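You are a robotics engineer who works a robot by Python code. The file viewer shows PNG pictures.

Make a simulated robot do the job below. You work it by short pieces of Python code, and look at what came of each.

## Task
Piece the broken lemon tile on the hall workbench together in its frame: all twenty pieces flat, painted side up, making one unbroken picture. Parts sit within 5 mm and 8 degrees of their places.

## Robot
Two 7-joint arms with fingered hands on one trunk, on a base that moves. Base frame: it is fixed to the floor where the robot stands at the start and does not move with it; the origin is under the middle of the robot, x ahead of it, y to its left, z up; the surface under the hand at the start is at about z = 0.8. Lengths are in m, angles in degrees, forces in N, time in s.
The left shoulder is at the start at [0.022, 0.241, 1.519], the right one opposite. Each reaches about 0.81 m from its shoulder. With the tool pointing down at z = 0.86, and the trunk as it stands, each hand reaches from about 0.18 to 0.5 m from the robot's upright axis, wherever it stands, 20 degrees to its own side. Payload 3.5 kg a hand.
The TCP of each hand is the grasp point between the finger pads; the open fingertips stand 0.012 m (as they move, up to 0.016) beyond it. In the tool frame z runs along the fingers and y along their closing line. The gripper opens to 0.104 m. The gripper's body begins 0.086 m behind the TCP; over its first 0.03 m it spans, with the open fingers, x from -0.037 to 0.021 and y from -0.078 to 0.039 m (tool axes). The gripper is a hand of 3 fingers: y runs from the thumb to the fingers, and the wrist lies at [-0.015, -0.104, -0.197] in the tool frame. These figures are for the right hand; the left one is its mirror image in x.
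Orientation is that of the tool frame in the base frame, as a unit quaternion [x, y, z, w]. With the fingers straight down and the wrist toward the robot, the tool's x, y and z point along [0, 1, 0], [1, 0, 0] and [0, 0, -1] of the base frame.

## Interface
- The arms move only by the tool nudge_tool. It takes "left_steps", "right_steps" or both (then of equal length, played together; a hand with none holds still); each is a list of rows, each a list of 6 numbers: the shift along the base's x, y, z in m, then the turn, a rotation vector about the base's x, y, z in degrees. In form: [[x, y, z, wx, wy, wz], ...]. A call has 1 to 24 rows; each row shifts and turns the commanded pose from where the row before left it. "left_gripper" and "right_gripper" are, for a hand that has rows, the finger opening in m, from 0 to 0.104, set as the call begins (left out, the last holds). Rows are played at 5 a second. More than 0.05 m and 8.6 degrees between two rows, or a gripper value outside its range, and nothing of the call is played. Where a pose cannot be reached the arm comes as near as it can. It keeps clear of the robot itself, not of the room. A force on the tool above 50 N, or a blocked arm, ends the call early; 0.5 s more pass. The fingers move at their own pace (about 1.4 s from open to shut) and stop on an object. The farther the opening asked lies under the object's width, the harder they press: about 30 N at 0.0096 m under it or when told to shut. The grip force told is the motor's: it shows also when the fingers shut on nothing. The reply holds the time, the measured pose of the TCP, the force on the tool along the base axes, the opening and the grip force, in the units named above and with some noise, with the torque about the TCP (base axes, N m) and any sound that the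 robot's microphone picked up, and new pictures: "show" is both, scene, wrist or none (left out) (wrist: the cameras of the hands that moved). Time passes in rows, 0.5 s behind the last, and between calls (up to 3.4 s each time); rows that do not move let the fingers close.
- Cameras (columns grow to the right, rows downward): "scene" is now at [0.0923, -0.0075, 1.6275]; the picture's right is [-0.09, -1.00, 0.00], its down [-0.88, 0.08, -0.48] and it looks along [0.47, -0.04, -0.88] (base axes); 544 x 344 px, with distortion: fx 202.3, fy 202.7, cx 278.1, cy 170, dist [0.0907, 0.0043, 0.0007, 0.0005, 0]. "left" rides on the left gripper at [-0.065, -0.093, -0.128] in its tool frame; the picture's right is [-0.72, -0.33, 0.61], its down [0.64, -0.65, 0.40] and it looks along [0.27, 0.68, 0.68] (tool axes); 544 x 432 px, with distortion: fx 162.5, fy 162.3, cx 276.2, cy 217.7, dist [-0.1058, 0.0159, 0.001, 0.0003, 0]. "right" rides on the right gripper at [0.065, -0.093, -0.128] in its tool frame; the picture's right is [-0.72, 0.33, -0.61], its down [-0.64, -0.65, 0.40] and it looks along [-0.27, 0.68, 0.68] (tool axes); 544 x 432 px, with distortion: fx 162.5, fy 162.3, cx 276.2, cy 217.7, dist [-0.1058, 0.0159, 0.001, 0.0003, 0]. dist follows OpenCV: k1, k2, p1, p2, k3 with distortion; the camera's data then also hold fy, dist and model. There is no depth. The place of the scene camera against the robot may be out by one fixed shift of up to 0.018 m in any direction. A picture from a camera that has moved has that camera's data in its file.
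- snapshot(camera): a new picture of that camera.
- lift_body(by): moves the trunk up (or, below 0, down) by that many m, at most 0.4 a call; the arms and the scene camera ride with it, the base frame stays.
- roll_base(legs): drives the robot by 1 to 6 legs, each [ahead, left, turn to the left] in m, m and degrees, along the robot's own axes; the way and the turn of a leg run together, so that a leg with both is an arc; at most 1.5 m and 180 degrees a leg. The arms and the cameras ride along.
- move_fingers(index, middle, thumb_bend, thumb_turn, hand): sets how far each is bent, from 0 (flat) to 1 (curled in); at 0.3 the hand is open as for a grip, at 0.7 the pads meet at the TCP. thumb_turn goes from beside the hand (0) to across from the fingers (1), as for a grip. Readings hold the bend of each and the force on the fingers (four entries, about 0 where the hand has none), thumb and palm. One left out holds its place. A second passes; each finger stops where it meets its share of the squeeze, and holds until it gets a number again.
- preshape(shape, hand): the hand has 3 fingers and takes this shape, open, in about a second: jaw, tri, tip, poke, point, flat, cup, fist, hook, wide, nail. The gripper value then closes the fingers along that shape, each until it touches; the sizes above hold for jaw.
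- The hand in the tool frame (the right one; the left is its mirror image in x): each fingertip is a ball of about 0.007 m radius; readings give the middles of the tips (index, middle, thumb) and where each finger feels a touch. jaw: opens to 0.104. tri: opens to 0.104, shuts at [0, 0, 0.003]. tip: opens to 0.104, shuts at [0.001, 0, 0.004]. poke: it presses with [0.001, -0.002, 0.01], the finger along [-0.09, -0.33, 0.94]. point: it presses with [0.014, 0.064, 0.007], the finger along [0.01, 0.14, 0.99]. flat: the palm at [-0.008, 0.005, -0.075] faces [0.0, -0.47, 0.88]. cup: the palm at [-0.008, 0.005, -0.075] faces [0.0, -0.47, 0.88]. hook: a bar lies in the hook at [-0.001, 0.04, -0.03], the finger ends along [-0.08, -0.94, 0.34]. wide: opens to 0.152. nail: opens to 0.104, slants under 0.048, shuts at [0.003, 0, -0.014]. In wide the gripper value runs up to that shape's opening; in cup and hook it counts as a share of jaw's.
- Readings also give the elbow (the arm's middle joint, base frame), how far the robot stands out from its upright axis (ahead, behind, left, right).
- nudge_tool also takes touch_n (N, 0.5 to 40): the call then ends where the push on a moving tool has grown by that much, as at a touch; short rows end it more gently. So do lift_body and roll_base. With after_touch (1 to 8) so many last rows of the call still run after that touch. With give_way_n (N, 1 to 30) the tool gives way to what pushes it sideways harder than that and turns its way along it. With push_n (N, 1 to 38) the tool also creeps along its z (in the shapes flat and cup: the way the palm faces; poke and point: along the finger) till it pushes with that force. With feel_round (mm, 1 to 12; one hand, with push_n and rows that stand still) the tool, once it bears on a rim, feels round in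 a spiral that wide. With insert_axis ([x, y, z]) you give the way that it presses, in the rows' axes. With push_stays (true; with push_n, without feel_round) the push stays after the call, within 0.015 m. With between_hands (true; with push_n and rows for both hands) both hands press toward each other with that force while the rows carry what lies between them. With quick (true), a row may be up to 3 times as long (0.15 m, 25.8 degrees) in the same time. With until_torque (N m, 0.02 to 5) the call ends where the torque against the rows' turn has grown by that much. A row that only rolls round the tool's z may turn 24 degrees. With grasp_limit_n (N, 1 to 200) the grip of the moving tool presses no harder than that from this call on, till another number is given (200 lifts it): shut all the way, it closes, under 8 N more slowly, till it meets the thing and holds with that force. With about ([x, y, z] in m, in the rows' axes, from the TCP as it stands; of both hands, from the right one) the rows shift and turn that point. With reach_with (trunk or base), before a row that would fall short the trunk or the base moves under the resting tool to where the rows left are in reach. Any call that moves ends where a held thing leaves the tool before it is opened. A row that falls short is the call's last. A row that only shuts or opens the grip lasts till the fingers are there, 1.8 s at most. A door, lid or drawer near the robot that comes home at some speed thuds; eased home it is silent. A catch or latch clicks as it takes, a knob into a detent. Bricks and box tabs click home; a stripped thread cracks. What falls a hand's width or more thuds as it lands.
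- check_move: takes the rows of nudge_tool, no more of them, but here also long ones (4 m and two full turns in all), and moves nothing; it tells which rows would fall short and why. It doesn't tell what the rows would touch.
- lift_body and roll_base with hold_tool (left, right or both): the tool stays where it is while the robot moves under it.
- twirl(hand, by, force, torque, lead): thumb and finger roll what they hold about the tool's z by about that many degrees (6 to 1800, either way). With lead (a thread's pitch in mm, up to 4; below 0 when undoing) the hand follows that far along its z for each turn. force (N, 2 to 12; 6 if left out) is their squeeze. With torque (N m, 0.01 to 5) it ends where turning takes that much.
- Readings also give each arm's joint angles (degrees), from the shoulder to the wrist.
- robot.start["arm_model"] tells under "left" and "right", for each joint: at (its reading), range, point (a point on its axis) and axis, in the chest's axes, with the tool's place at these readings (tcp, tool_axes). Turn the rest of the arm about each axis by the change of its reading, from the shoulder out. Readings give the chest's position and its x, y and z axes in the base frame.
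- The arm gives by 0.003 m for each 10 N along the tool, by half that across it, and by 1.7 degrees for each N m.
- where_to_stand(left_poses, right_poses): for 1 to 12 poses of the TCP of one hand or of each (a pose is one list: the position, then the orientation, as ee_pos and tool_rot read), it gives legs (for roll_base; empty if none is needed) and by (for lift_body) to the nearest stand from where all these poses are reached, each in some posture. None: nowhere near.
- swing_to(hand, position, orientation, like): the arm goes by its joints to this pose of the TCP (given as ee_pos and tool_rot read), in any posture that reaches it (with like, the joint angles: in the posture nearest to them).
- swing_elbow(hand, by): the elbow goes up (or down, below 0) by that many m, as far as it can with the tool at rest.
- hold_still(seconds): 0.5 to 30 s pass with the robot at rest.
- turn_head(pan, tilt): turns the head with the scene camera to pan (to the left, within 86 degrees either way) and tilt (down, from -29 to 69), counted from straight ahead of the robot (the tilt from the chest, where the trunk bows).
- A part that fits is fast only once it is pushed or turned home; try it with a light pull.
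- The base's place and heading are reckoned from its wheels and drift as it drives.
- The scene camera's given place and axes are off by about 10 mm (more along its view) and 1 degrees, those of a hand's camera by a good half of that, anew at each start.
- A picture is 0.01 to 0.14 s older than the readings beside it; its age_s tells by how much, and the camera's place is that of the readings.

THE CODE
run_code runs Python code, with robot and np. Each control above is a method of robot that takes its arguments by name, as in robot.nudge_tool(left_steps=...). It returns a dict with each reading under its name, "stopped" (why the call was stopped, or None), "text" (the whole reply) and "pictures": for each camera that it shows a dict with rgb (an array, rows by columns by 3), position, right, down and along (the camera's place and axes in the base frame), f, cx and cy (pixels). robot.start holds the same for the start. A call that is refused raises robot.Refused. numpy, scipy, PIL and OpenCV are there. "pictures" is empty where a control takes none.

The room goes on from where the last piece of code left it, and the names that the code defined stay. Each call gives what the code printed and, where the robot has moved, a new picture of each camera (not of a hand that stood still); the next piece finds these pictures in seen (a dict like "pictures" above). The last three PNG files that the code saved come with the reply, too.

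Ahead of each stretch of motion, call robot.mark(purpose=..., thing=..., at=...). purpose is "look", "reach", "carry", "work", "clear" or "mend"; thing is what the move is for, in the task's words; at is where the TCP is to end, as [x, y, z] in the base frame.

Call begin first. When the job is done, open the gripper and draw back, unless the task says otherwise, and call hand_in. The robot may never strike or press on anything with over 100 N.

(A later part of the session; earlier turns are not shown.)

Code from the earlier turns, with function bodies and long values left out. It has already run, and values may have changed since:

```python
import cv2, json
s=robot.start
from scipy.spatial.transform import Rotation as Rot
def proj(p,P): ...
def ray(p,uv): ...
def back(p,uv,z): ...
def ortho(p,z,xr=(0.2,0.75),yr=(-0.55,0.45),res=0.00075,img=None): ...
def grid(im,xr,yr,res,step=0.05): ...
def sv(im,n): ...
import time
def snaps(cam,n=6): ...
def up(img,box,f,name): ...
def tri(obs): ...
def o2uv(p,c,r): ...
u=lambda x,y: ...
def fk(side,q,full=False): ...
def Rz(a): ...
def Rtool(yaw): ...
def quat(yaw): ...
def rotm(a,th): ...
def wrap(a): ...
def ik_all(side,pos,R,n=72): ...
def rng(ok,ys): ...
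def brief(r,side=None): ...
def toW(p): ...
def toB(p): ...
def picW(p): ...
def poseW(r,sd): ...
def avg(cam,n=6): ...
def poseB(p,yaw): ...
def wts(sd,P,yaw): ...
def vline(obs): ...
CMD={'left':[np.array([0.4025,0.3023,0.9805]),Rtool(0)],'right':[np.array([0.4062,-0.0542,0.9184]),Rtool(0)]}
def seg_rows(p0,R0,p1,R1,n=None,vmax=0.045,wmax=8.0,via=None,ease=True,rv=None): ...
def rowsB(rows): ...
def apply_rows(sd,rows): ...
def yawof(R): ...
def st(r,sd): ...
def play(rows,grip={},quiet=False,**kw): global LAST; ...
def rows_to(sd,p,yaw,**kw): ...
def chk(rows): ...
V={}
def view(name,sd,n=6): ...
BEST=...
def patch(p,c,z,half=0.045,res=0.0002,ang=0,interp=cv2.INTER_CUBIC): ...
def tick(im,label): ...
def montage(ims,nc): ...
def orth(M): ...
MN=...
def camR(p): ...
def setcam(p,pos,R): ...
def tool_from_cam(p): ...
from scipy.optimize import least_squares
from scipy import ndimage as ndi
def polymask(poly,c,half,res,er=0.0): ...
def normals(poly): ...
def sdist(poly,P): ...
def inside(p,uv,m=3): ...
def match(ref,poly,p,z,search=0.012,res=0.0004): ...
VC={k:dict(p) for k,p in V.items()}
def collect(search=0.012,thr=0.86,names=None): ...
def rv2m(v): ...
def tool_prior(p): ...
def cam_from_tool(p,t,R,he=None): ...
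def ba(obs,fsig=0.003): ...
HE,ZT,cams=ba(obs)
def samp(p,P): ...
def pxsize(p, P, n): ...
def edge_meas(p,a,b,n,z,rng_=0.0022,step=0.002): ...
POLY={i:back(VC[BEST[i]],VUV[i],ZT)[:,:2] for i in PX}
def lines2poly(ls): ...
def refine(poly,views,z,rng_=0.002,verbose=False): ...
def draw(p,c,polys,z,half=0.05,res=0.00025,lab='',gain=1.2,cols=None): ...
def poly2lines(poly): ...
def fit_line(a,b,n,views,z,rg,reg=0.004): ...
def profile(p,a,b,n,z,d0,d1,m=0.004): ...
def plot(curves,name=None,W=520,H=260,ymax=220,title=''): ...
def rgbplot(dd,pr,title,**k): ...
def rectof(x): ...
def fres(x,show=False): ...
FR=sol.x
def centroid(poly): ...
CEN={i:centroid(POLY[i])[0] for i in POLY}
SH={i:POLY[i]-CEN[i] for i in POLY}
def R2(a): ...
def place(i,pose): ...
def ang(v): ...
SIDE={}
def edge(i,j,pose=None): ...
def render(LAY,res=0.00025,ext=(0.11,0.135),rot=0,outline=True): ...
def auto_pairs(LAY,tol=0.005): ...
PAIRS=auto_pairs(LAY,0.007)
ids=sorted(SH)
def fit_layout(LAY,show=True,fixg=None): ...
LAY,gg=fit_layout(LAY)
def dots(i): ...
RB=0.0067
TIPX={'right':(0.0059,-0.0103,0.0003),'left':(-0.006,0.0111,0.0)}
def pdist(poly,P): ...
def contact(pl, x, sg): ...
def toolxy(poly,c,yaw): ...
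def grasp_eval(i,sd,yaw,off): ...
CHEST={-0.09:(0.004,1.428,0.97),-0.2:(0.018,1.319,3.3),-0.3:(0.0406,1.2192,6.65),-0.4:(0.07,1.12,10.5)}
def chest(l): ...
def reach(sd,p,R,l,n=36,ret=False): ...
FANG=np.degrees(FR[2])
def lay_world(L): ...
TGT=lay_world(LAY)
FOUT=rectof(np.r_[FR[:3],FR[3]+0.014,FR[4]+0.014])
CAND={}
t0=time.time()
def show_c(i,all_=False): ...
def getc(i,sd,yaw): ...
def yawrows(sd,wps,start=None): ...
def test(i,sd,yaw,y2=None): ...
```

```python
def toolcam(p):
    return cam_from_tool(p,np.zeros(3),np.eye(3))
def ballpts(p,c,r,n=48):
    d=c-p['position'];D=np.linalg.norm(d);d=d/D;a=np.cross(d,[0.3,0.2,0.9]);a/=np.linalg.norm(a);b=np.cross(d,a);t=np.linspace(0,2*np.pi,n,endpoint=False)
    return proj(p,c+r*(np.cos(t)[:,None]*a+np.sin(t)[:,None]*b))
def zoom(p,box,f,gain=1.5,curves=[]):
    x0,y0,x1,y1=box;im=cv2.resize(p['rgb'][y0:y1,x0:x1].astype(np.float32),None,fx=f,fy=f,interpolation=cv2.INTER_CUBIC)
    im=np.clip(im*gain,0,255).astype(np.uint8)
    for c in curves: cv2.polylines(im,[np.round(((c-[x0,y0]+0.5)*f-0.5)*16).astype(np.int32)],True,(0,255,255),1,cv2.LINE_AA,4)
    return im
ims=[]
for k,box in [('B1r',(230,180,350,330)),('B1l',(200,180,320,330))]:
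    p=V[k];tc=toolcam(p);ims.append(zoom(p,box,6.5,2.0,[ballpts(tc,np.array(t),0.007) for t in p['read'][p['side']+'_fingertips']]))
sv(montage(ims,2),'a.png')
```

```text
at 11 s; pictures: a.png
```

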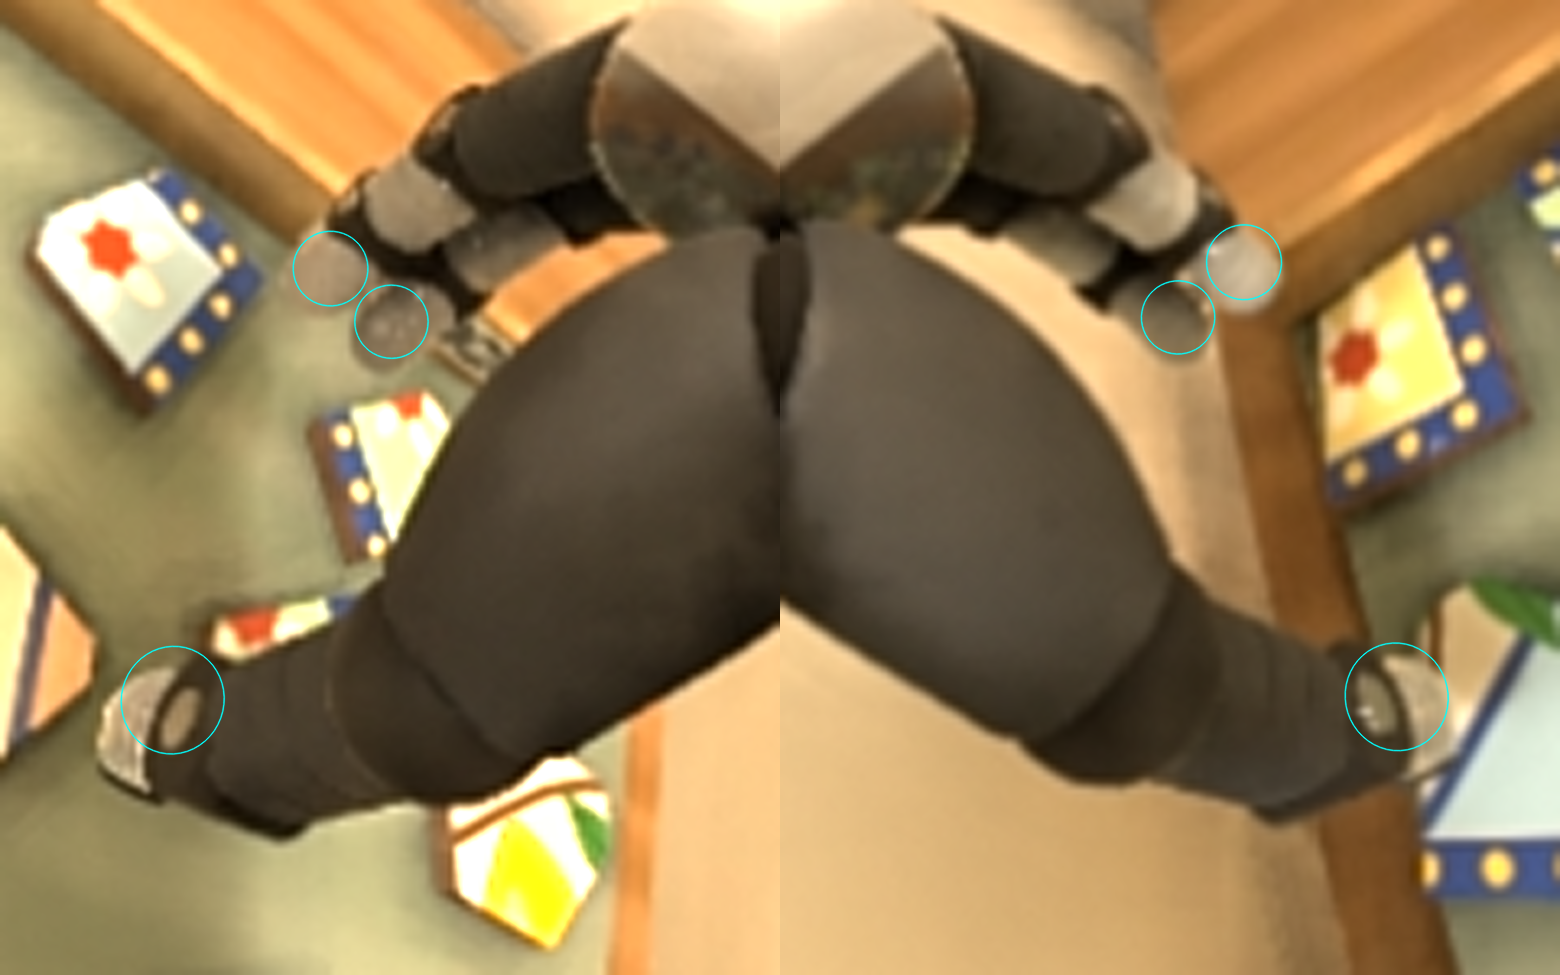

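```python
TH=0.010
GR=0.0004;GH=0.046;_t=GH-np.arange(int(round(2*GH/GR)))*GR;GY,GX=np.meshgrid(_t,_t);GQ=np.stack([GX,GY],-1)
def pose3(ps,z): return np.r_[ps[:2],z],Rz(ps[2])
def warp(p,t,R,img=None):
    P=GQ@R[:,:2].T+t;uv=proj(p,P).astype(np.float32)
    if img is not None: return cv2.remap(img,uv[...,0],uv[...,1],cv2.INTER_NEAREST,borderValue=1),uv,P
    if 'up' not in p or p['up'][0] is not p['rgb']: p['up']=(p['rgb'],cv2.resize(p['rgb'].astype(np.float32),None,fx=3,fy=3,interpolation=cv2.INTER_LANCZOS4))
    return cv2.remap(p['up'][1],uv[...,0]*3+1,uv[...,1]*3+1,cv2.INTER_CUBIC),uv,P
def pixcov(p,t,R):
    a=proj(p,t);J=np.stack([proj(p,t+R[:,0]*1e-3)-a,proj(p,t+R[:,1]*1e-3)-a],1)*1e3;Ji=np.linalg.inv(J)
    s={'left':0.75,'right':0.62,'scene':0.65}[p['side']]
    return Ji@Ji.T*s*s
def gblur(im,C):
    C=C/GR**2;k=int(np.ceil(3*np.sqrt(np.linalg.eigvalsh(C).max())));t=np.arange(-k,k+1);b,a=np.meshgrid(t,t);v=np.stack([a,b],-1)
    K=np.exp(-0.5*((v@np.linalg.inv(C))*v).sum(-1));return cv2.filter2D(im,-1,(K/K.sum()).astype(np.float32),borderType=cv2.BORDER_REPLICATE)
def handmask(p):
    h,w=p['rgb'].shape[:2];m=np.zeros((h,w),np.uint8)
    if p['side']=='scene': return m
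    sg=1 if p['side']=='right' else -1;tc=toolcam(p)
    tips=np.array(p['read'][p['side']+'_fingertips']) if 'read' in p else np.array([[0.0057*sg,0.0578,0.003],[-0.011*sg,0.0584,0.003],[0,-0.059,0.003]])
    def cap(a,ra,b,rb):
        q=np.concatenate([ballpts(tc,np.array(a),ra),ballpts(tc,np.array(b),rb)]);cv2.fillConvexPoly(m,cv2.convexHull(np.round(q).astype(np.int32)),1)
    t=tips[2];k1=t+[0,-0.005,-0.016];k2=np.array([-0.001*sg,-0.046+0.45*(t[1]+0.042),-0.05]);k3=np.array([-0.004*sg,-0.022,-0.075])
    cap(t,0.0105,k1,0.0115);cap(k1,0.0115,k2,0.015);cap(k2,0.017,k3,0.023)
    for t in tips[:2]: k=np.array([t[0],0.038+0.5*(t[1]-0.042),-0.04]);cap(t,0.0095,k,0.013);cap(k,0.013,[t[0],0.015,-0.08],0.02)
    q=np.array([[330,175],[400,182],[470,205],[544,205],[544,432],[485,432],[425,365],[350,270]],float)
    if sg<0: q[:,0]=543-q[:,0]
    cv2.fillPoly(m,[q.astype(np.int32)],1)
    return m
def prism(p,i,t,R,m,grow=0.001):
    n,_=normals(SH[i]);pl=lines2poly([(a,b+grow) for a,b in poly2lines(SH[i])])@R[:,:2].T+t
    q=proj(p,np.concatenate([pl,pl-TH*R[:,2]]));cv2.fillConvexPoly(m,cv2.convexHull(np.round(q).astype(np.int32)),1)
TEX={}
def make_tex(i,p,t,R,occ=None):
    I,uv,P=warp(p,t,R);occ=handmask(p) if occ is None else occ
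    o=warp(p,t,R,occ)[0]>0
    return dict(I=I,C=pixcov(p,t,R),ok=(~o)&inside(p,uv,2)&(I.max(-1)<252))
def piece_info(i,p,t,R,occ,extra=0.0005,dbg=False,tex=None):
    """information on the world twist (v,w about t) of piece i, camera fixed"""
    tx=tex or TEX[i];I,uv,P=warp(p,t,R);Cv=pixcov(p,t,R)
    ev,U=np.linalg.eigh(Cv-tx['C']);Ct=U@np.diag(np.maximum(ev,0))@U.T+np.eye(2)*extra**2;Ci=U@np.diag(np.maximum(-ev,0))@U.T+np.eye(2)*extra**2
    sig=np.sqrt(np.linalg.eigvalsh(Cv+Ci).max())
    ok=tx['ok']&(warp(p,t,R,occ)[0]==0)&inside(p,uv,2)&(I.min(-1)<235)
    ok=ndi.binary_erosion(ok,iterations=max(1,int(sig/GR)))&(sdist(SH[i],GQ)<-min(1.7*sig,0.003))
    ok[1::2]=False;ok[:,1::2]=False
    if ok.sum()<250: return None
    T=gblur(tx['I'],Ct);I=gblur(I,Ci)
    gT=-np.stack(np.gradient(T,GR,axis=(0,1)),-1)[ok];T=T[ok];I=I[ok];q=GQ[ok]/0.03
    ray_=P[ok]-p['position'];rl=ray_@R;d=P[ok]-t
    N=len(T);D=np.zeros((N,3,6));D[:,:,:3]=np.eye(3)
    D[:,0,4]=d[:,2];D[:,0,5]=-d[:,1];D[:,1,3]=-d[:,2];D[:,1,5]=d[:,0];D[:,2,3]=d[:,1];D[:,2,4]=-d[:,0]
    D=np.einsum('ij,njk->nik',R.T,D);D=D[:,:2]-rl[:,:2,None]/rl[:,2,None,None]*D[:,2:3]
    bas=np.stack([q[:,0],q[:,1],q[:,0]**2,q[:,1]**2,q[:,0]*q[:,1],q[:,0]**3,q[:,1]**3,q[:,0]**2*q[:,1],q[:,0]*q[:,1]**2],1)
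    A=np.concatenate([T[:,:,None]*np.eye(3),np.broadcast_to(np.eye(3),(N,3,3))*60,T[:,:,None]*bas[:,None,:],np.broadcast_to(60*bas[:,None,:2],(N,3,2))],2)
    w=np.ones(N);y=I.reshape(-1);A2=A.reshape(3*N,-1)
    reg=np.r_[np.zeros(3),np.full(3,2e4),np.full(9,2e4),np.full(2,1e5)]
    for it in range(3):
        W=np.repeat(w,3);c=np.linalg.solve(A2.T@(A2*W[:,None])+np.diag(reg+1e-6),A2.T@(W*y));r=(y-A2@c).reshape(N,3)
        e=np.sqrt((r**2).mean(1));sc=max(2.0,np.median(e)*1.3);w=1/(1+(e/(2.5*sc))**2)
    gain=c[:3]+(bas@c[6:15])[:,None]
    J=-np.einsum('ncd,ndk->nck',gT*gain[...,None],D).reshape(3*N,6)
    F=np.concatenate([J,A2],1);W=np.repeat(w,3);Hh=F.T@(F*W[:,None]);Hh[6:,6:]+=np.diag(reg+1e-6);g=F.T@(W*r.ravel());g[6:]-=reg*c
    S=np.linalg.solve(Hh[6:,6:],Hh[6:,:6]);H=Hh[:6,:6]-Hh[:6,6:]@S;g=g[:6]-S.T@g[6:]
    k=1/(sc**2*3*max(1,4*np.pi*sig**2/(2*GR)**2));H*=k;g*=k
    fl=np.diag(np.array([0.00005,0.00005,0.00015,0.002,0.002,0.001])**2)
    M=np.linalg.inv(np.eye(6)+H@fl);H=M@H;g=M@g
    return dict(H=(H+H.T)/2,g=g,sc=sc,n=N,rel=sc/np.sqrt(((I-I.mean(0))**2).mean()),frac=N*4*GR*GR/centroid(SH[i])[1])
for i in ids: TEX[i]=make_tex(i,VC[BEST[i]],np.r_[CEN[i],ZT],np.eye(3))
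POS={i:np.r_[CEN[i],0.0] for i in ids};WHERE={i:'mat' for i in ids};PSIG={i:0.0001 for i in ids}
ZF=FR[5];ZR=FR[6]
def ptop(i): return ZT if WHERE[i]=='mat' else ZF+TH
def ppose(i): return pose3(POS[i],ptop(i))
def occ_for(p,held=None):
    m=handmask(p)
    if held is not None: prism(p,held[0],held[1],held[2],m,0.0015)
    return m
def frame_info(p,occ,rg=0.002):
    rc=rectof(FR);n4,_=normals(rc);occ=occ.copy()
    for i in ids:
        if WHERE[i]=='frame': prism(p,i,*ppose(i),occ,0.002)
    occ=cv2.dilate(occ,np.ones((7,7),np.uint8));Js=[];rs=[];ws=[];cp=p['position'];cnt=[]
    for j in range(4):
        a,b=rc[j],rc[(j+1)%4];ins=(cp[:2]-a)@n4[j]<0;z=ZF if ins else ZR
        k=int(np.linalg.norm(b-a)/0.008);c=0
        for f in (np.arange(k)+0.5)/k:
            if f<0.03 or f>0.97: continue
            P=np.r_[a+(b-a)*f,z];uv=proj(p,P)
            if not inside(p,uv,6) or occ[int(uv[1]),int(uv[0])] or (P-cp)@p['along']<0.3*np.linalg.norm(P-cp): continue
            ps=pxsize(p,P,n4[j])
            if ps>0.003: continue
            e=(b-a)/np.linalg.norm(b-a);dd=np.arange(-rg-2*ps,rg+2*ps,0.00005)
            Q=P[:2]+np.linspace(-0.003,0.003,9)[:,None,None]*e+dd[None,:,None]*n4[j]
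            pr=samp(p,np.concatenate([Q,np.full(Q.shape[:2]+(1,),z)],-1)).mean((0,2))
            g=-ndi.gaussian_filter1d(pr,max(2,0.25*ps/0.00005),order=1)*ps/0.00005;g[np.abs(dd)>rg]=0;m=g.argmax()
            if g[m]<10 or abs(dd[m])>rg-1e-4: continue
            r=P-cp;n3=np.r_[n4[j],0];nn=n3-np.array([0,0,1.])*(r@n3)/r[2]
            Js.append(np.r_[nn,np.cross(r,nn)]);rs.append(dd[m]+FR[7]*ps);ws.append(1/(0.25*ps+0.0002)**2);c+=1
        cnt.append(c)
    if not Js: return None
    return np.array(Js),np.array(rs),np.array(ws),cnt
def skew(v): return np.array([[0,-v[2],v[1]],[v[2],0,-v[0]],[-v[1],v[0],0]])
HESIG={'left':0.003,'right':0.003}
def localize(p,free={},held=None,use=None,iters=7,verbose=True,useframe=True,maxpx=0.0026,start=None):
    """free: {piece:(sig_xy,sig_deg) or 6 sigmas}; held: (i,t_tool,R_tool,sig6). returns cam, poses, held pose (tool frame)"""
    sd=p['side']
    if sd=='scene': cam0=setcam(p,VC['B2s']['position'],camR(VC['B2s']));ps=np.array([0.003]*3+[0.005]*3)
    else: cam0=cam_from_tool(p,*tool_prior(p));ps=np.array([np.hypot(0.0008,HESIG[sd])]*3+[0.003]*3)
    cam=dict(cam0 if start is None else start)
    Pz={i:list(ppose(i)) for i in ids if WHERE[i]!='hand' and (use is None or i in use)}
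    P0={i:[v[0].copy(),v[1].copy()] for i,v in Pz.items()}
    def toolof(cam):
        m,Rm=MN[sd];he=HE[sd];R=camR(cam)@(rv2m(he[3:6])@Rm).T;return cam['position']-R@(m+he[:3]),R
    hi=None
    if held is not None: hi=held[0];ht=np.array(held[1]);hR=np.array(held[2])
    for it in range(iters):
        extra=[0.0018,0.0012,0.0008][it] if it<3 and start is None else 0.0005
        hw=None
        if hi is not None:
            tt,tR=toolof(cam);hw=(hi,tt+tR@ht,tR@hR)
            inf=piece_info(hi,cam,hw[1],hw[2],handmask(p),extra)
            if inf is not None:
                Pi=np.diag(1/np.array(held[3])**2);e=np.r_[tR@(ht-held[1]),Rot.from_matrix(tR@hR@(tR@held[2]).T).as_rotvec()]
                d=np.linalg.solve(inf['H']+Pi,inf['g']-Pi@e);ht=ht+tR.T@d[:3];hR=tR.T@rv2m(d[3:])@tR@hR;hinf=inf;hcov=np.linalg.inv(inf['H']+Pi)
        occ=occ_for(p,hw);infos={}
        for i,(t,R) in Pz.items():
            if (t-cam['position'])@cam['along']<0.35*np.linalg.norm(t-cam['position']) or not inside(cam,proj(cam,t),-15): continue
            if np.sqrt(np.linalg.eigvalsh(pixcov(cam,t,R)).max())>maxpx: continue
            inf=piece_info(i,cam,t,R,occ,extra)
            if inf is not None and (inf['rel']<0.45 or it<3): infos[i]=inf
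        ks=list(infos);n=6+6*len(ks);H=np.zeros((n,n));g=np.zeros(n)
        e=np.r_[cam['position']-cam0['position'],Rot.from_matrix(camR(cam)@camR(cam0).T).as_rotvec()];H[:6,:6]+=np.diag(1/ps**2);g[:6]-=e/ps**2
        for a,i in enumerate(ks):
            t,R=Pz[i];A=np.zeros((6,n));A[:,6+6*a:12+6*a]=np.eye(6);A[:3,:3]=-np.eye(3);A[:3,3:6]=skew(t-cam['position']);A[3:,3:6]=-np.eye(3)
            H+=A.T@infos[i]['H']@A;g+=A.T@infos[i]['g']
            f=free.get(i,(PSIG[i],PSIG[i]*2000))
            sg=np.array([f[0],f[0],0.00003,0.0003,0.0003,np.radians(f[1])]) if len(f)==2 else np.array(f)
            e=np.r_[t-P0[i][0],Rot.from_matrix(R@P0[i][1].T).as_rotvec()];wq=1/sg**2
            if i not in free and it>2: wq=wq.copy();wq[[0,1,5]]/=1+((e/sg)[[0,1,5]]**2).sum()/4
            sl=slice(6+6*a,12+6*a);H[sl,sl]+=np.diag(wq);g[sl]-=wq*e
        fi=frame_info(cam,occ,0.004 if it<2 else 0.002) if useframe else None
        if fi is not None:
            J,r,w,cnt=fi;w=w/(1+r*r*w/(4 if it>2 else 100));H[:6,:6]+=J.T@(J*w[:,None])*0.4;g[:6]+=-J.T@(w*r)*0.4
        d=np.linalg.solve(H,g)
        cam=setcam(cam,cam['position']+d[:3],rv2m(d[3:6])@camR(cam))
        for a,i in enumerate(ks): Pz[i]=[Pz[i][0]+d[6+6*a:9+6*a],rv2m(d[9+6*a:12+6*a])@Pz[i][1]]
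    C=np.linalg.inv(H);out=dict(cam=cam,P={i:Pz[i] for i in ks},infos=infos,C=C[:6,:6],sig={i:np.sqrt(np.diag(C)[6+6*a:12+6*a]) for a,i in enumerate(ks)})
    if sd!='scene': out['tool']=toolof(cam)
    if verbose:
        print('cam shift',np.round((cam['position']-cam0['position'])*1e3,2),np.round(Rot.from_matrix(camR(cam)@camR(cam0).T).as_rotvec(degrees=True),2),'sig',np.round(np.sqrt(np.diag(C)[:3])*1e3,2),'step %.3f'%(np.abs(d[:3]).max()*1e3),'frame',(fi[3],round(np.median(np.abs(fi[1]))*1e3,2)) if fi is not None else None)
        print('  '+' '.join('%d[%.1f,%.1f,%.1fd r%.2f f%.1f]'%(i,*((Pz[i][0]-P0[i][0])[:2]*1e3),Rot.from_matrix(Pz[i][1]@P0[i][1].T).as_rotvec(degrees=True)[2],infos[i]['rel'],infos[i]['frac']) for i in ks))
    if hi is not None:
        out['held']=(hi,ht,hR);tt,tR=out['tool'];out['heldW']=(tt+tR@ht,tR@hR)
        if verbose: print('  held moved (world axes)',np.round(tR@(ht-held[1])*1e3,2),np.round(Rot.from_matrix(tR@hR@(tR@held[2]).T).as_rotvec(degrees=True),2),'rel %.2f frac %.2f'%(hinf['rel'],hinf['frac']),'sig',np.round(np.sqrt(np.diag(hcov))*[1e3,1e3,1e3,57,57,57],2))
    return out
for k in ['B1r','A3r','A3l']:
    t0=time.time();o=localize(V[k]);print(k,np.round((o['cam']['position']-VC[k]['position'])*1e3,2),time.time()-t0)
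ims=[]
for k in ['B1r','B1l']:
    im=V[k]['rgb']*1.5;m=handmask(V[k]);im[...,2]+=m*60;ims.append(cv2.resize(im,None,fx=1.45,fy=1.45))
sv(montage(ims,2),'a.png')
```

```text
cam shift [ 0.3  -0.1  -0.33] [-0.03  0.03 -0.03] sig [0.21 0.14 0.12] step 0.000 frame ([29, 23, 1, 0], np.float64(0.05))
  4[-0.0,0.0,0.0d r0.09 f0.8] 5[0.0,0.0,-0.0d r0.05 f0.8] 12[0.0,-0.0,-0.0d r0.12 f0.8] 13[-0.0,-0.0,0.0d r0.14 f0.3] 15[0.0,-0.0,0.0d r0.10 f0.2] 16[0.0,0.0,0.0d r0.06 f0.9] 17[0.0,0.0,0.0d r0.07 f0.8] 18[0.0,0.0,0.0d r0.04 f0.8] 19[0.0,-0.0,0.0d r0.09 f0.3] 20[-0.0,0.0,-0.0d r0.12 f0.5]
B1r [ 0.04 -0.01  0.01] 5.129117488861084
cam shift [-0.06  0.15  0.14] [ 0.06 -0.07 -0.08] sig [0.16 0.16 0.12] step 0.000 frame ([29, 6, 24, 23], np.float64(0.1))
  1[-0.0,0.0,0.0d r0.13 f0.8] 2[0.0,-0.0,0.0d r0.08 f0.8] 3[-0.0,0.0,0.0d r0.08 f0.8] 4[0.0,-0.0,-0.0d r0.16 f0.8] 5[-0.0,0.1,-0.0d r0.14 f0.8] 7[0.0,0.0,0.0d r0.09 f0.8] 8[0.0,-0.0,0.1d r0.06 f0.8] 11[-0.0,-0.0,0.0d r0.06 f0.5] 17[0.0,0.0,0.0d r0.15 f0.7] 18[-0.0,-0.0,0.0d r0.10 f0.8] 19[-0.0,-0.0,-0.0d r0.04 f0.8] 20[-0.0,-0.0,-0.0d r0.05 f0.8]
A3r [-0.13 -0.09 -0.01] 6.961366891860962
cam shift [-0.22 -0.72  0.19] [ 0.03 -0.05  0.01] sig [0.32 0.18 0.25] step 0.010 frame ([29, 7, 8, 23], np.float64(0.2))
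  2[-0.0,0.0,-0.0d r0.10 f0.8] 3[-0.0,-0.0,0.0d r0.09 f0.8] 4[0.0,0.0,-0.0d r0.13 f0.8] 6[0.0,-0.0,-0.0d r0.15 f0.6] 7[0.0,0.0,-0.1d r0.08 f0.8] 8[-0.0,0.0,0.0d r0.07 f0.8] 9[0.3,-0.1,0.4d r0.10 f0.4] 10[-0.1,-0.0,0.0d r0.06 f0.8] 11[-0.0,-0.0,0.0d r0.07 f0.8] 12[-0.0,0.0,0.0d r0.15 f0.8]
A3l [-0.23 -0.22 -0.01] 5.274131774902344
at 11 s; pictures: a.png
```

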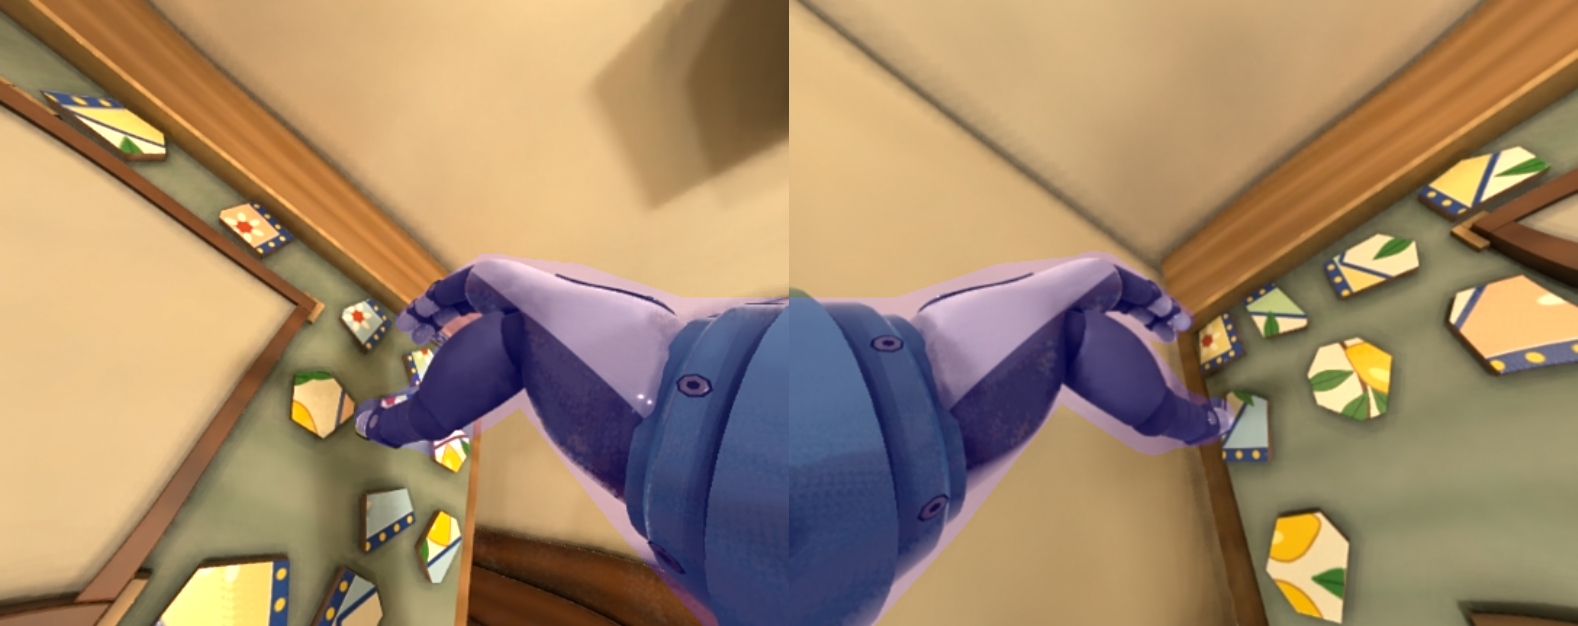

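```python
from scipy.optimize import minimize
def gaps(Lw,only=None):
    rc=rectof(FR);n4,_=normals(rc);PL={i:place(i,Lw[i]) for i in Lw};out={}
    for a,j,b,k in PAIRS:
        if a not in Lw or b not in Lw or (only is not None and a not in only and b not in only): continue
        a0,a1=PL[a][j],PL[a][(j+1)%len(PL[a])];b0,b1=PL[b][k],PL[b][(k+1)%len(PL[b])]
        e=(a1-a0)+(b0-b1);n=np.array([-e[1],e[0]])/np.linalg.norm(e);n*=np.sign(n@(Lw[b][:2]-Lw[a][:2]))
        out[(a,b)]=np.array([(b1-a0)@n,(b0-a1)@n])*1e3
    for (i,j),sd in SIDE.items():
        if i not in Lw or (only is not None and i not in only): continue
        out[(i,'FRNL'[sd])]=np.array([(rc[sd]-PL[i][(j+m)%len(PL[i])])@n4[sd] for m in (0,1)])*1e3
    return out
def plan_layout(rim=0.25,show=False,bias={}):
    fixed={i:POS[i] for i in ids if WHERE[i]=='frame'};fr=[i for i in ids if i not in fixed]
    def un(x):
        L=dict(fixed);L.update({i:TGT[i]+x[3*k:3*k+3]*[1e-3,1e-3,1] for k,i in enumerate(fr)});return L
    def res(x):
        G=gaps(un(x),fr);return np.concatenate([np.exp(-np.clip(v+(rim if isinstance(k[1],str) else 0)-bias.get(k,0),-6,9)/1.2) for k,v in G.items()])
    sol=least_squares(res,np.zeros(3*len(fr)));L=un(sol.x)
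    for i in fr: TGT[i]=L[i]
    G=gaps(L,fr);al=np.concatenate(list(G.values()));print('planned gaps min %.2f mean %.2f max %.2f'%(al.min(),al.mean(),al.max()))
    if show: print({k:np.round(v,1).tolist() for k,v in G.items()})
NOM={i:TGT[i].copy() for i in ids}
plan_layout(show=True)
def grasp_for(i,sd,yaw,off=None):
    ry=yaw-POS[i][2];mid=(TIPX[sd][0]+TIPX[sd][1])/4;best=None
    for o in ([off] if off is not None else np.arange(-0.008,0.0081,0.001)):
        g=grasp_eval(i,sd,ry,o)
        if g is None: continue
        sc=g[0]+700*abs(o-mid)+1500*abs(g[1][0][0]-g[1][1][0])
        if best is None or sc<best[0]: best=(sc,o,g)
    sc,o,(worst,c)=best;yf=(c[0][0]+c[1][0])/2;yt=c[2][0];tl=np.array([-o,(yf+yt)/2])
    return dict(i=i,sd=sd,yaw=yaw,off=o,tcp=POS[i][:2]+Rtool(yaw)[:2,:2]@tl,w=yf-yt-2*RB,dy=c[0][0]-c[1][0],angs=[round(a[1]) for a in c],worst=worst)
G=grasp_for(14,'right',35);print(G)
rr=rows_to('right',np.r_[G['tcp'],0.852],G['yaw'],via=[np.r_[G['tcp'],0.895]]);print(len(rr),chk({'right':rr}))
robot.mark(purpose='reach',thing='green corner piece of the lemon tile',at=toB(np.r_[G['tcp'],0.825]).tolist())
r=play({'right':rr},{'right':G['w']+0.016})
p=view('p14a','right');o=localize(p);HEOBS={'left':[],'right':[]}
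```

```text
planned gaps min 0.03 mean 0.74 max 2.05
{(1, 20): [1.0, 0.4], (1, 4): [0.8, 0.8], (3, 20): [0.4, 0.6], (3, 7): [1.1, 0.7], (3, 15): [0.9, 1.4], (2, 3): [0.5, 0.5], (2, 13): [0.5, 0.8], (2, 11): [1.1, 0.9], (2, 15): [0.7, 0.9], (13, 14): [0.6, 1.1], (11, 13): [1.2, 0.9], (11, 14): [0.8, 1.0], (11, 15): [1.2, 1.0], (11, 16): [1.3, 1.2], (10, 11): [0.6, 0.7], (10, 16): [1.0, 0.5], (5, 10): [1.1, 0.5], (5, 8): [0.4, 0.5], (5, 16): [1.3, 1.5], (8, 19): [0.8, 1.0], (8, 9): [0.6, 0.6], (8, 16): [1.3, 1.4], (17, 19): [1.1, 1.1], (17, 18): [0.8, 0.8], (12, 17): [1.0, 0.8], (12, 18): [1.4, 1.1], (6, 12): [0.5, 0.6], (6, 18): [0.9, 0.6], (6, 7): [0.2, 2.0], (4, 20): [0.7, 1.0], (4, 6): [0.5, 0.7], (4, 7): [1.1, 1.2], (18, 19): [1.1, 1.3], (7, 20): [0.8, 1.1], (7, 18): [0.8, 1.2], (7, 9): [0.7, 0.7], (7, 15): [1.0, 0.7], (9, 19): [0.9, 0.9], (9, 18): [0.7, 0.7], (9, 15): [0.9, 0.8], (9, 16): [0.7, 0.9], (15, 16): [0.7, 1.1], (1, 'L'): [0.3, 0.3], (1, 'F'): [0.2, 0.8], (20, 'F'): [0.5, 0.4], (3, 'F'): [0.8, 0.2], (2, 'F'): [0.7, 0.3], (13, 'F'): [0.7, 0.6], (14, 'F'): [0.8, 0.5], (14, 'R'): [0.2, 0.7], (11, 'R'): [0.7, 0.6], (10, 'R'): [0.3, 0.2], (5, 'R'): [0.0, 0.3], (5, 'N'): [0.5, 0.3], (8, 'N'): [0.3, 0.5], (19, 'N'): [0.4, 0.5], (17, 'N'): [0.5, 0.3], (12, 'N'): [0.2, 0.4], (12, 'L'): [0.3, 0.4], (6, 'L'): [0.1, 0.0], (4, 'L'): [0.9, 0.4]}
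{'i': 14, 'sd': 'right', 'yaw': 35, 'off': np.float64(-0.001), 'tcp': array([ 0.4929, -0.2766]), 'w': np.float64(0.03656309351868491), 'dy': np.float64(-0.00023785523653336096), 'angs': [1, 1, 3], 'worst': np.float64(2.526280091067309)}
8 every row is in reach
right fingertips at the last pose, as now bent (base frame): [[0.656, -0.268, 0.849], [0.668, -0.28, 0.849], [0.601, -0.332, 0.85]]
right t 12.9 stop None pos [ 0.4937 -0.2776  0.8538] err mm [ 0.9 -1.   1.8] rot err [ 0.03 -0.16 -0.08] yaw 34.9 
   F [-0.6, 0.0, -0.2] w 0.0521 g 0.1 q [22.1, 39.0, -14.3, 103.3, 52.2, -70.1, -15.0] elb [ 0.152 -0.425  0.995] 
   tips [[0.0064, 0.0334, 0.0036], [-0.0115, 0.0332, 0.0041], [0.0002, -0.035, 0.003]] ff [0.0, 0.0, 0.1, 0.1, 0.1, 0.0] chest [ 0.0407 -0.0005  1.2191]
cam shift [-0.61  2.91 -1.11] [-0.12 -0.24 -0.11] sig [0.18 0.16 0.13] step 0.083 frame ([29, 23, 7, 0], np.float64(0.26))
  5[-0.0,0.1,0.0d r0.18 f0.8] 12[-0.0,0.0,0.0d r0.13 f0.7] 14[-0.0,-0.1,0.0d r0.11 f0.6] 15[-0.1,-0.2,-0.1d r0.09 f0.9] 16[-0.0,0.0,0.0d r0.10 f0.9] 17[0.0,-0.0,-0.1d r0.13 f0.8] 18[0.0,-0.0,-0.0d r0.13 f0.5] 19[0.0,0.0,0.0d r0.24 f0.4] 20[0.1,0.0,0.1d r0.12 f0.5]
at 13 s; pictures: scene, right
```

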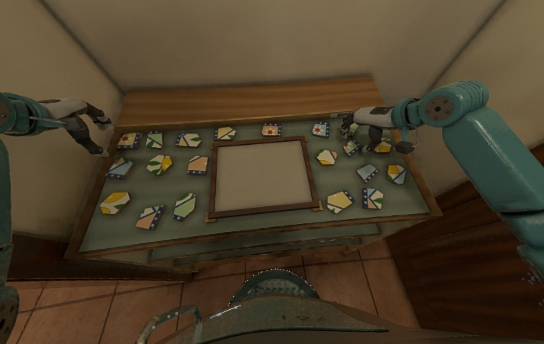

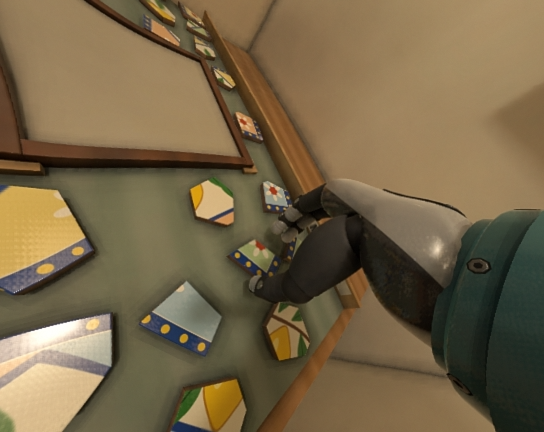

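```python
DM=np.zeros(3);DR=np.zeros(3)
_tp=tool_prior
def tool_prior_raw(p):
    t,R=tool_from_cam(p)
    if p.get('cmd') is None: return t,R
    w=Rot.from_matrix(R@p['cmd'][1].T).as_rotvec()
    return 0.4*t+0.6*p['cmd'][0],rv2m(0.85*w)@p['cmd'][1]
PC=np.array([0.45,0,0.83])
def r2m(t): return rv2m(DR)@(np.asarray(t)-PC)+PC+DM
def m2r(t): return rv2m(DR).T@(np.asarray(t)-PC-DM)+PC
def tool_prior(p):
    t,R=tool_prior_raw(p);return r2m(t),rv2m(DR)@R
HOBS=[(k,V[k]['side'],tool_prior_raw(V[k]),VC[k]['position'],camR(VC[k])) for k in ['A1l','A2l','A3l','B1l','A1r','A2r','A3r','B1r','B2r']]
def addobs(k,o): HOBS.append((k,V[k]['side'],tool_prior_raw(V[k]),o['cam']['position'],camR(o['cam'])));VC[k]=o['cam']
addobs('p14a',o)
DZOBS=[]
def calib(show=True):
    global DM,DR
    def res(x,show=False):
        he={'left':x[:6],'right':x[6:12]};dm=x[12:15];dr=rv2m(x[15:18]);out=[]
        for k,sd,(t,R),cp,cR in HOBS:
            t=dr@(t-PC)+PC+dm;R=dr@R;m,Rm=MN[sd];Rt=cR@(rv2m(he[sd][3:])@Rm).T
            e=np.r_[cp-Rt@(m+he[sd][:3])-t,Rot.from_matrix(Rt@R.T).as_rotvec()];out.append(e/np.array([0.0005]*3+[0.002]*3))
            if show: print(k,np.round(e[:3]*1e3,1),np.round(np.degrees(e[3:]),2),end=' | ')
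        for sd in he: out.append(he[sd]/np.array([0.004]*3+[0.008]*3))
        out.append(x[15:18]/0.002)
        for z in DZOBS: out.append([(dm[2]-z)/0.0003])
        return np.concatenate(out)
    sol=least_squares(res,np.zeros(18),loss='soft_l1',x_scale=0.001);x=sol.x;sg=np.sqrt(np.diag(np.linalg.inv(sol.jac.T@sol.jac)))
    if show: res(x,True);print()
    HE['left'][:6]=x[:6];HE['right'][:6]=x[6:12];DM=x[12:15];DR=x[15:18]
    for j,sd in enumerate(['left','right']): print(sd,np.round(x[6*j:6*j+3]*1e3,1),np.round(np.degrees(x[6*j+3:6*j+6]),2),'sig',np.round(sg[6*j:6*j+3]*1e3,1));HESIG[sd]=sg[6*j:6*j+2].max()
    print('DM',np.round(DM*1e3,1),np.round(sg[12:15]*1e3,1),'DR',np.round(np.degrees(DR),2))
calib()
def toolof(cam,sd=None):
    sd=sd or cam['side'];m,Rm=MN[sd];he=HE[sd];R=camR(cam)@(rv2m(he[3:6])@Rm).T;return cam['position']-R@(m+he[:3]),R
print(toolof(VC['p14a'])[0],G['tcp'])
ims=[]
for k,box in [('p14a',(215,180,335,330)),('B1l',(200,180,320,330))]:
    p=V[k];tc=toolcam(p);ims.append(zoom(p,box,6.5,2.0,[ballpts(tc,np.array(t),0.007) for t in p['read'][p['side']+'_fingertips']]))
sv(montage(ims,2),'a.png')
```

```text
A1l [ 0.   0.2 -0.3] [-0.    0.04  0.03] | A2l [-0.1  0.6  0.8] [ 0.03 -0.02  0.01] | A3l [ 0.2 -0.3  0.1] [-0.01 -0.01 -0.02] | B1l [ 0.  -0.4 -0.4] [-0.03  0.   -0.01] | A1r [-0.3 -0.  -0.1] [0.   0.01 0.11] | A2r [ 0.1 -0.2  0.3] [ 0.08 -0.01 -0.04] | A3r [-0.1 -0.1  0.2] [ 0.08 -0.03 -0.05] | B1r [ 0.1 -0.2 -0.1] [-0.01  0.03 -0.  ] | B2r [0.  0.3 0. ] [0.01 0.01 0.11] | p14a [-0.   0.3 -0.3] [-0.11 -0.16 -0.08] | 
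left [-0.9  2.6  0.4] [ 0.18 -0.36 -0.03] sig [0.9 1.1 2.9]
right [-0.6  2.5 -0.4] [-0.35  0.06 -0.05] sig [0.9 1.  2.9]
DM [-2.7  1.  -0. ] [1.  0.8 2.9] DR [ 0.08 -0.02 -0.01]
[ 0.4905 -0.2757  0.8516] [ 0.4929 -0.2766]
at 13 s; pictures: a.png
```

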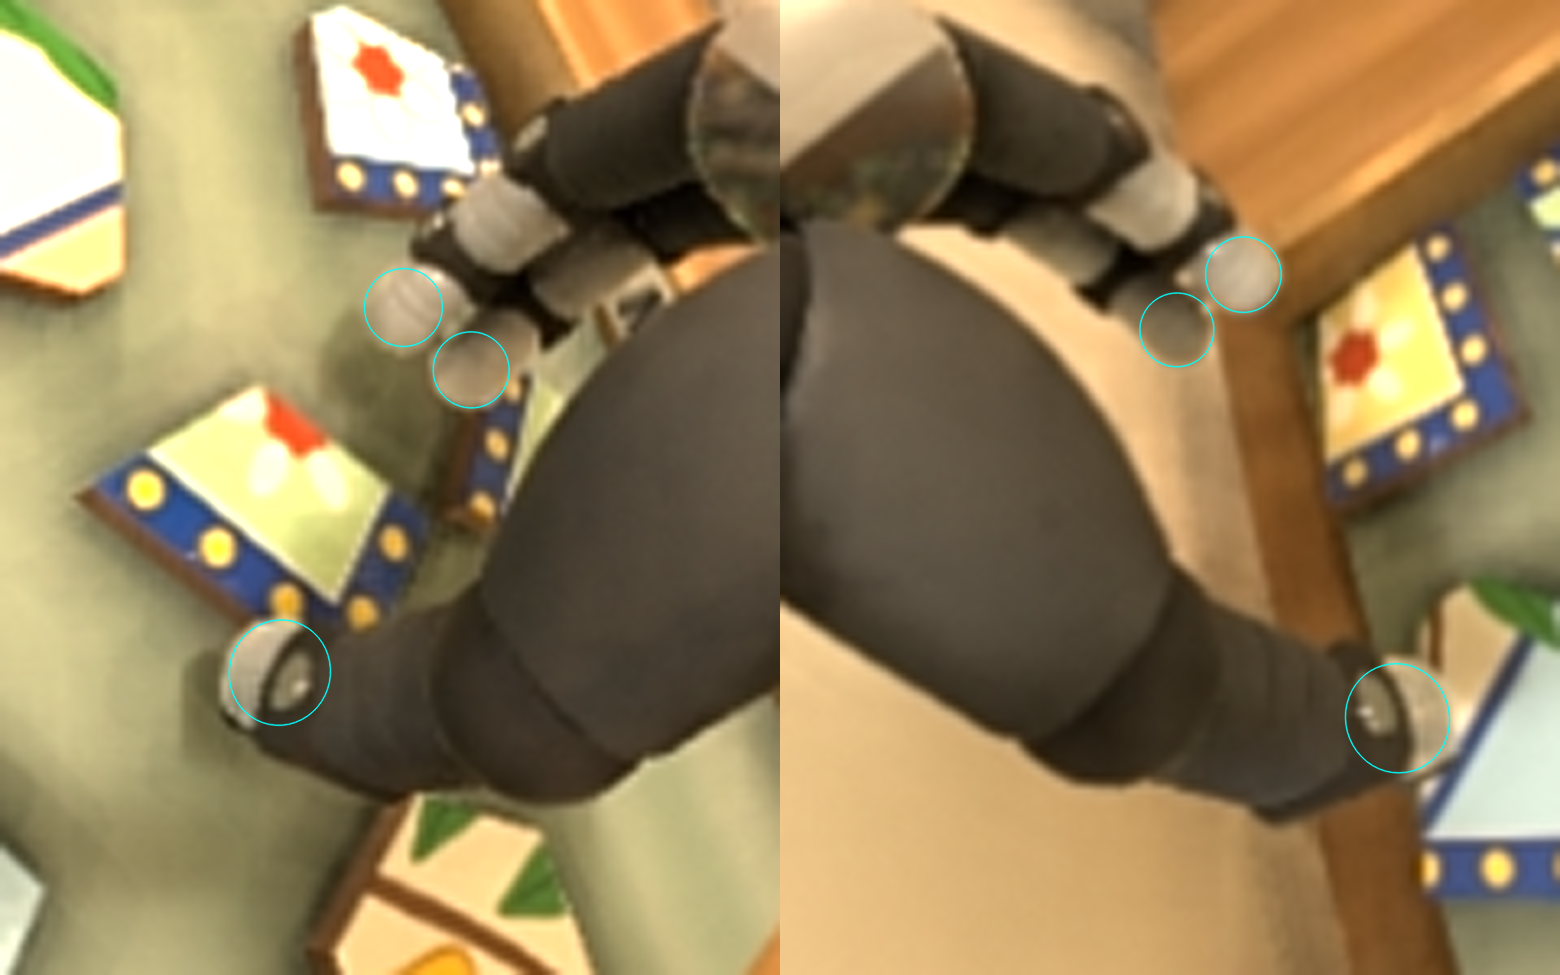

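```python
CUR={'right':list(toolof(VC['p14a'])),'left':list(toolof(VC['B1l']))}
def sync(sd,o):
    CUR[sd]=[o['tool'][0].copy(),o['tool'][1].copy()]
_apply=apply_rows
def apply_rows(sd,rows):
    for q in np.asarray(rows,float).reshape(-1,6):
        Rq=Rot.from_rotvec(q[3:],degrees=True).as_matrix()
        for S_ in (CMD,CUR): S_[sd][0]=S_[sd][0]+q[:3];S_[sd][1]=Rq@S_[sd][1]
def go(sd,p,yaw,**kw):
    return seg_rows(CUR[sd][0],CUR[sd][1],np.array(p,float),Rtool(yaw) if np.isscalar(yaw) else yaw,**kw)
r1=go('right',np.r_[G['tcp'],0.828],G['yaw'],n=3)
rows=np.concatenate([r1,[[0,0,-0.001,0,0,0]]*9])
r=play({'right':rows},touch_n=2.5);print(r['text'][:400])
p=view('p14b','right');p['cmd']=None;o=localize(p);print(o['tool'][0],yawof(o['tool'][1]))
print({k:v for k,v in r.items() if 'right' in k and ('touch' in k or 'force' in k)}, [k for k in r if k not in s])
```

```text
right t 16.1 stop stopped in row 12 (right hand): the force on the tool changed by as much as was asked; the commanded pose now lies on the row's line, as far along as the tool got pos [ 0.4945 -0.2751  0.8249] err mm [-0.7  2.4  5.5] rot err [ 0.24  0.05 -0.21] yaw 34.9 
   F [-0.9, 0.4, 1.8] w 0.0518 g 0.1 q [21.3, 37.4, -15.7, 99.0, 51.4, -66.5, -17.8] elb [ 0.151 -0.419  0.988] 
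   tips [[0.0064, 0.0334, 0.0036], [-0.0115, 0.0332, 0.0041], [0.0002, -0.035, 0.003]] ff [0.1, 2.0, 0.1, 0.0, 0.1, 0.0] chest [ 0.0405 -0.0004  1.2191]
STOPPED stopped in row 12 (right hand): the force on the tool changed by as much as was asked; the commanded pose now lies on the row's line, as far along as the tool got
time: 16.1
left_ee_pos: [0.5467, 0.3297, 0.9036]
left_tool_rot: [0.573, 0.819, 0.0, 0.002]
left_ft_force: [1.1, 0.4, -0.4]
left_moment: [-0.01, -0.03, 0.0]
left_gripper_width: 0.072
left_grasp_force: 0.0
left_shape: jaw
left_bend: [0.43, 0.43, 0.42, 0.99]
left_finger forces: [0.0, 0.1, 0.0, 0.0, 0.0, 0.0]
left_fingertips: [[-0.0061, 0.0421, 0.004], [0.0111, 0.0424, 0.0036], [0.0, -0.0419, 0.0031]]
cam shift [-0.3   1.64 -0.62] [-0.15 -0.22 -0.02] sig [0.18 0.21 0.16] step 0.005 frame ([29, 23, 0, 0], np.float64(0.18))
  12[-0.0,0.0,-0.0d r0.15 f0.7] 14[-0.0,-0.0,0.0d r0.16 f0.6] 15[-0.1,-0.1,-0.1d r0.09 f0.8] 16[0.0,-0.0,0.0d r0.10 f0.9] 17[0.2,0.1,-0.1d r0.14 f0.8]
[ 0.4925 -0.2744  0.8223] 34.97766883304301
{'right_ft_force': [-0.9, 0.4, 1.8], 'right_grasp_force': 0.1, 'right_finger forces': [0.1, 2.0, 0.1, 0.0, 0.1, 0.0], 'right_touch': [None, [-0.0091, 0.0327, 0.0119], None]} ['right_touch', "right joints allow a turn about the tool's z of", 'stopped in row 12 (right hand)']
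at 16 s; pictures: scene, right
```

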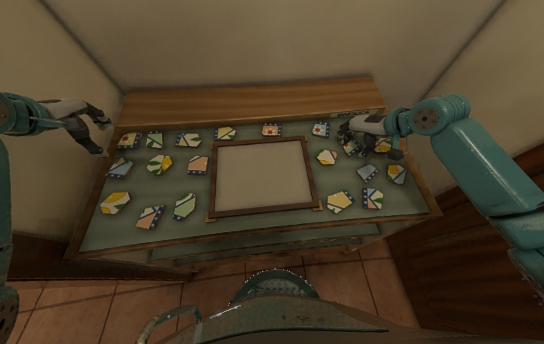

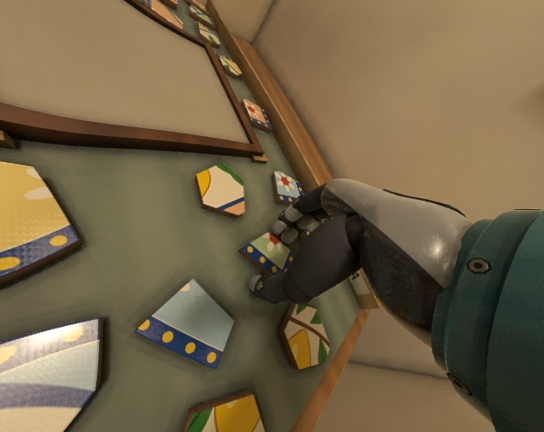

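```python
sync('right',o);CMD['right'][0]=m2r(CUR['right'][0]);DZOBS.append(0.0)
ZG=0.8256
r=play({'right':go('right',np.r_[G['tcp'],ZG],G['yaw'],n=1)})
p=view('p14c','right');o=localize(p);print(o['tool'][0],yawof(o['tool'][1]),Rot.from_matrix(o['tool'][1]@Rtool(G['yaw']).T).as_rotvec(degrees=True))
```

```text
right t 16.7 stop None pos [ 0.4936 -0.2792  0.8264] err mm [-2.  -1.6  0.4] rot err [-0.05  0.3  -0.13] yaw 35.0 
   F [0.1, -0.3, 0.3] w 0.0529 g 0.0 q [21.4, 37.8, -15.6, 99.5, 51.3, -67.0, -17.5] elb [ 0.15  -0.419  0.988] 
   tips [[0.0064, 0.0334, 0.0036], [-0.0105, 0.0344, 0.0041], [0.0002, -0.035, 0.003]] ff [0.0, 0.0, 0.1, 0.0, 0.1, 0.1] chest [ 0.0408 -0.0004  1.2191]
cam shift [-1.25  0.82 -0.68] [-0.04 -0.2  -0.02] sig [0.17 0.2  0.15] step 0.004 frame ([29, 23, 0, 0], np.float64(0.21))
  12[-0.0,0.0,0.0d r0.14 f0.7] 14[-0.0,-0.1,0.0d r0.16 f0.7] 15[-0.1,-0.1,-0.1d r0.09 f0.8] 16[0.0,-0.0,0.0d r0.10 f0.9] 17[0.1,0.1,-0.1d r0.15 f0.8] 18[0.0,0.0,-0.0d r0.15 f0.3]
[ 0.4921 -0.2772  0.8248] 34.95064849033731 [-0.4114  0.1482 -0.0486]
at 17 s; pictures: scene
```

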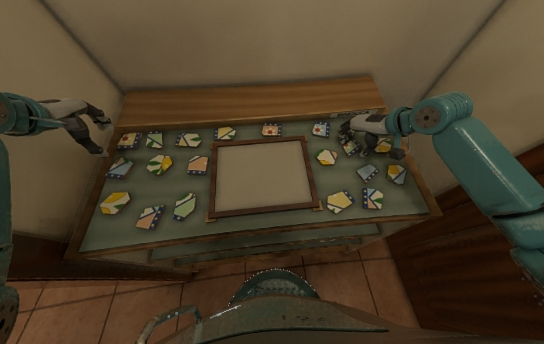

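```python
sync('right',o)
rows=np.concatenate([go('right',np.r_[G['tcp'],ZG],CUR['right'][1],n=1),np.zeros((3,6))])
r=play({'right':rows},{'right':0.0},grasp_limit_n=8);print(r.get('right_touch'),r['right_bend'])
p=view('p14d','right');o=localize(p,free={14:[0.002,0.002,0.001,0.02,0.02,0.05]});print(o['tool'][0],yawof(o['tool'][1]))
def rep(o,i):
    t,R=o['P'][i];print(i,np.round(t,4),np.round(Rot.from_matrix(R).as_rotvec(degrees=True),2),'sig',np.round(o['sig'][i]*[1e3,1e3,1e3,57,57,57],2))
rep(o,14)
def outl(p,i,t,R): return proj(p,SH[i]@R[:,:2].T+t)
sv(zoom(p,(215,190,335,320),8,1.6,[outl(o['cam'],14,*o['P'][14])]),'a.png')
```

```text
right t 18.0 stop None pos [ 0.4947 -0.2776  0.8282] err mm [-1.7 -0.5  1.4] rot err [-0.05  0.3  -0.13] yaw 35.0 
   F [1.3, -0.9, 0.9] w 0.0326 g 7.6 q [21.8, 37.7, -15.8, 99.4, 51.2, -67.2, -17.4] elb [ 0.152 -0.42   0.988] 
   tips [[0.0063, 0.0231, 0.0036], [-0.011, 0.022, 0.0042], [0.0003, -0.0255, 0.0022]] ff [0.7, 1.0, 0.0, 0.1, 1.9, 0.0] chest [ 0.0407 -0.0005  1.2191]
[[0.0064, 0.0165, 0.0065], [-0.0115, 0.0168, 0.0059], [0.0001, -0.0201, 0.0054]] [0.58, 0.58, 0.57, 1.0]
cam shift [-0.51  1.21 -0.53] [-0.1  -0.22 -0.12] sig [0.17 0.2  0.15] step 0.003 frame ([29, 23, 0, 0], np.float64(0.2))
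  12[-0.0,0.0,0.0d r0.14 f0.7] 14[-2.4,-1.3,-1.1d r0.14 f0.5] 15[-0.1,-0.2,-0.1d r0.08 f0.9] 16[-0.0,-0.0,0.0d r0.11 f0.9] 17[0.1,0.1,-0.1d r0.14 f0.8] 18[0.0,-0.0,-0.0d r0.15 f0.2]
[ 0.4936 -0.2761  0.8264] 34.96919599850572
14 [ 0.4903 -0.2792  0.8214] [-0.29  0.32 -1.1 ] sig [0.56 0.12 0.71 0.6  0.55 0.25]
at 18 s; pictures: scene, right, a.png
```

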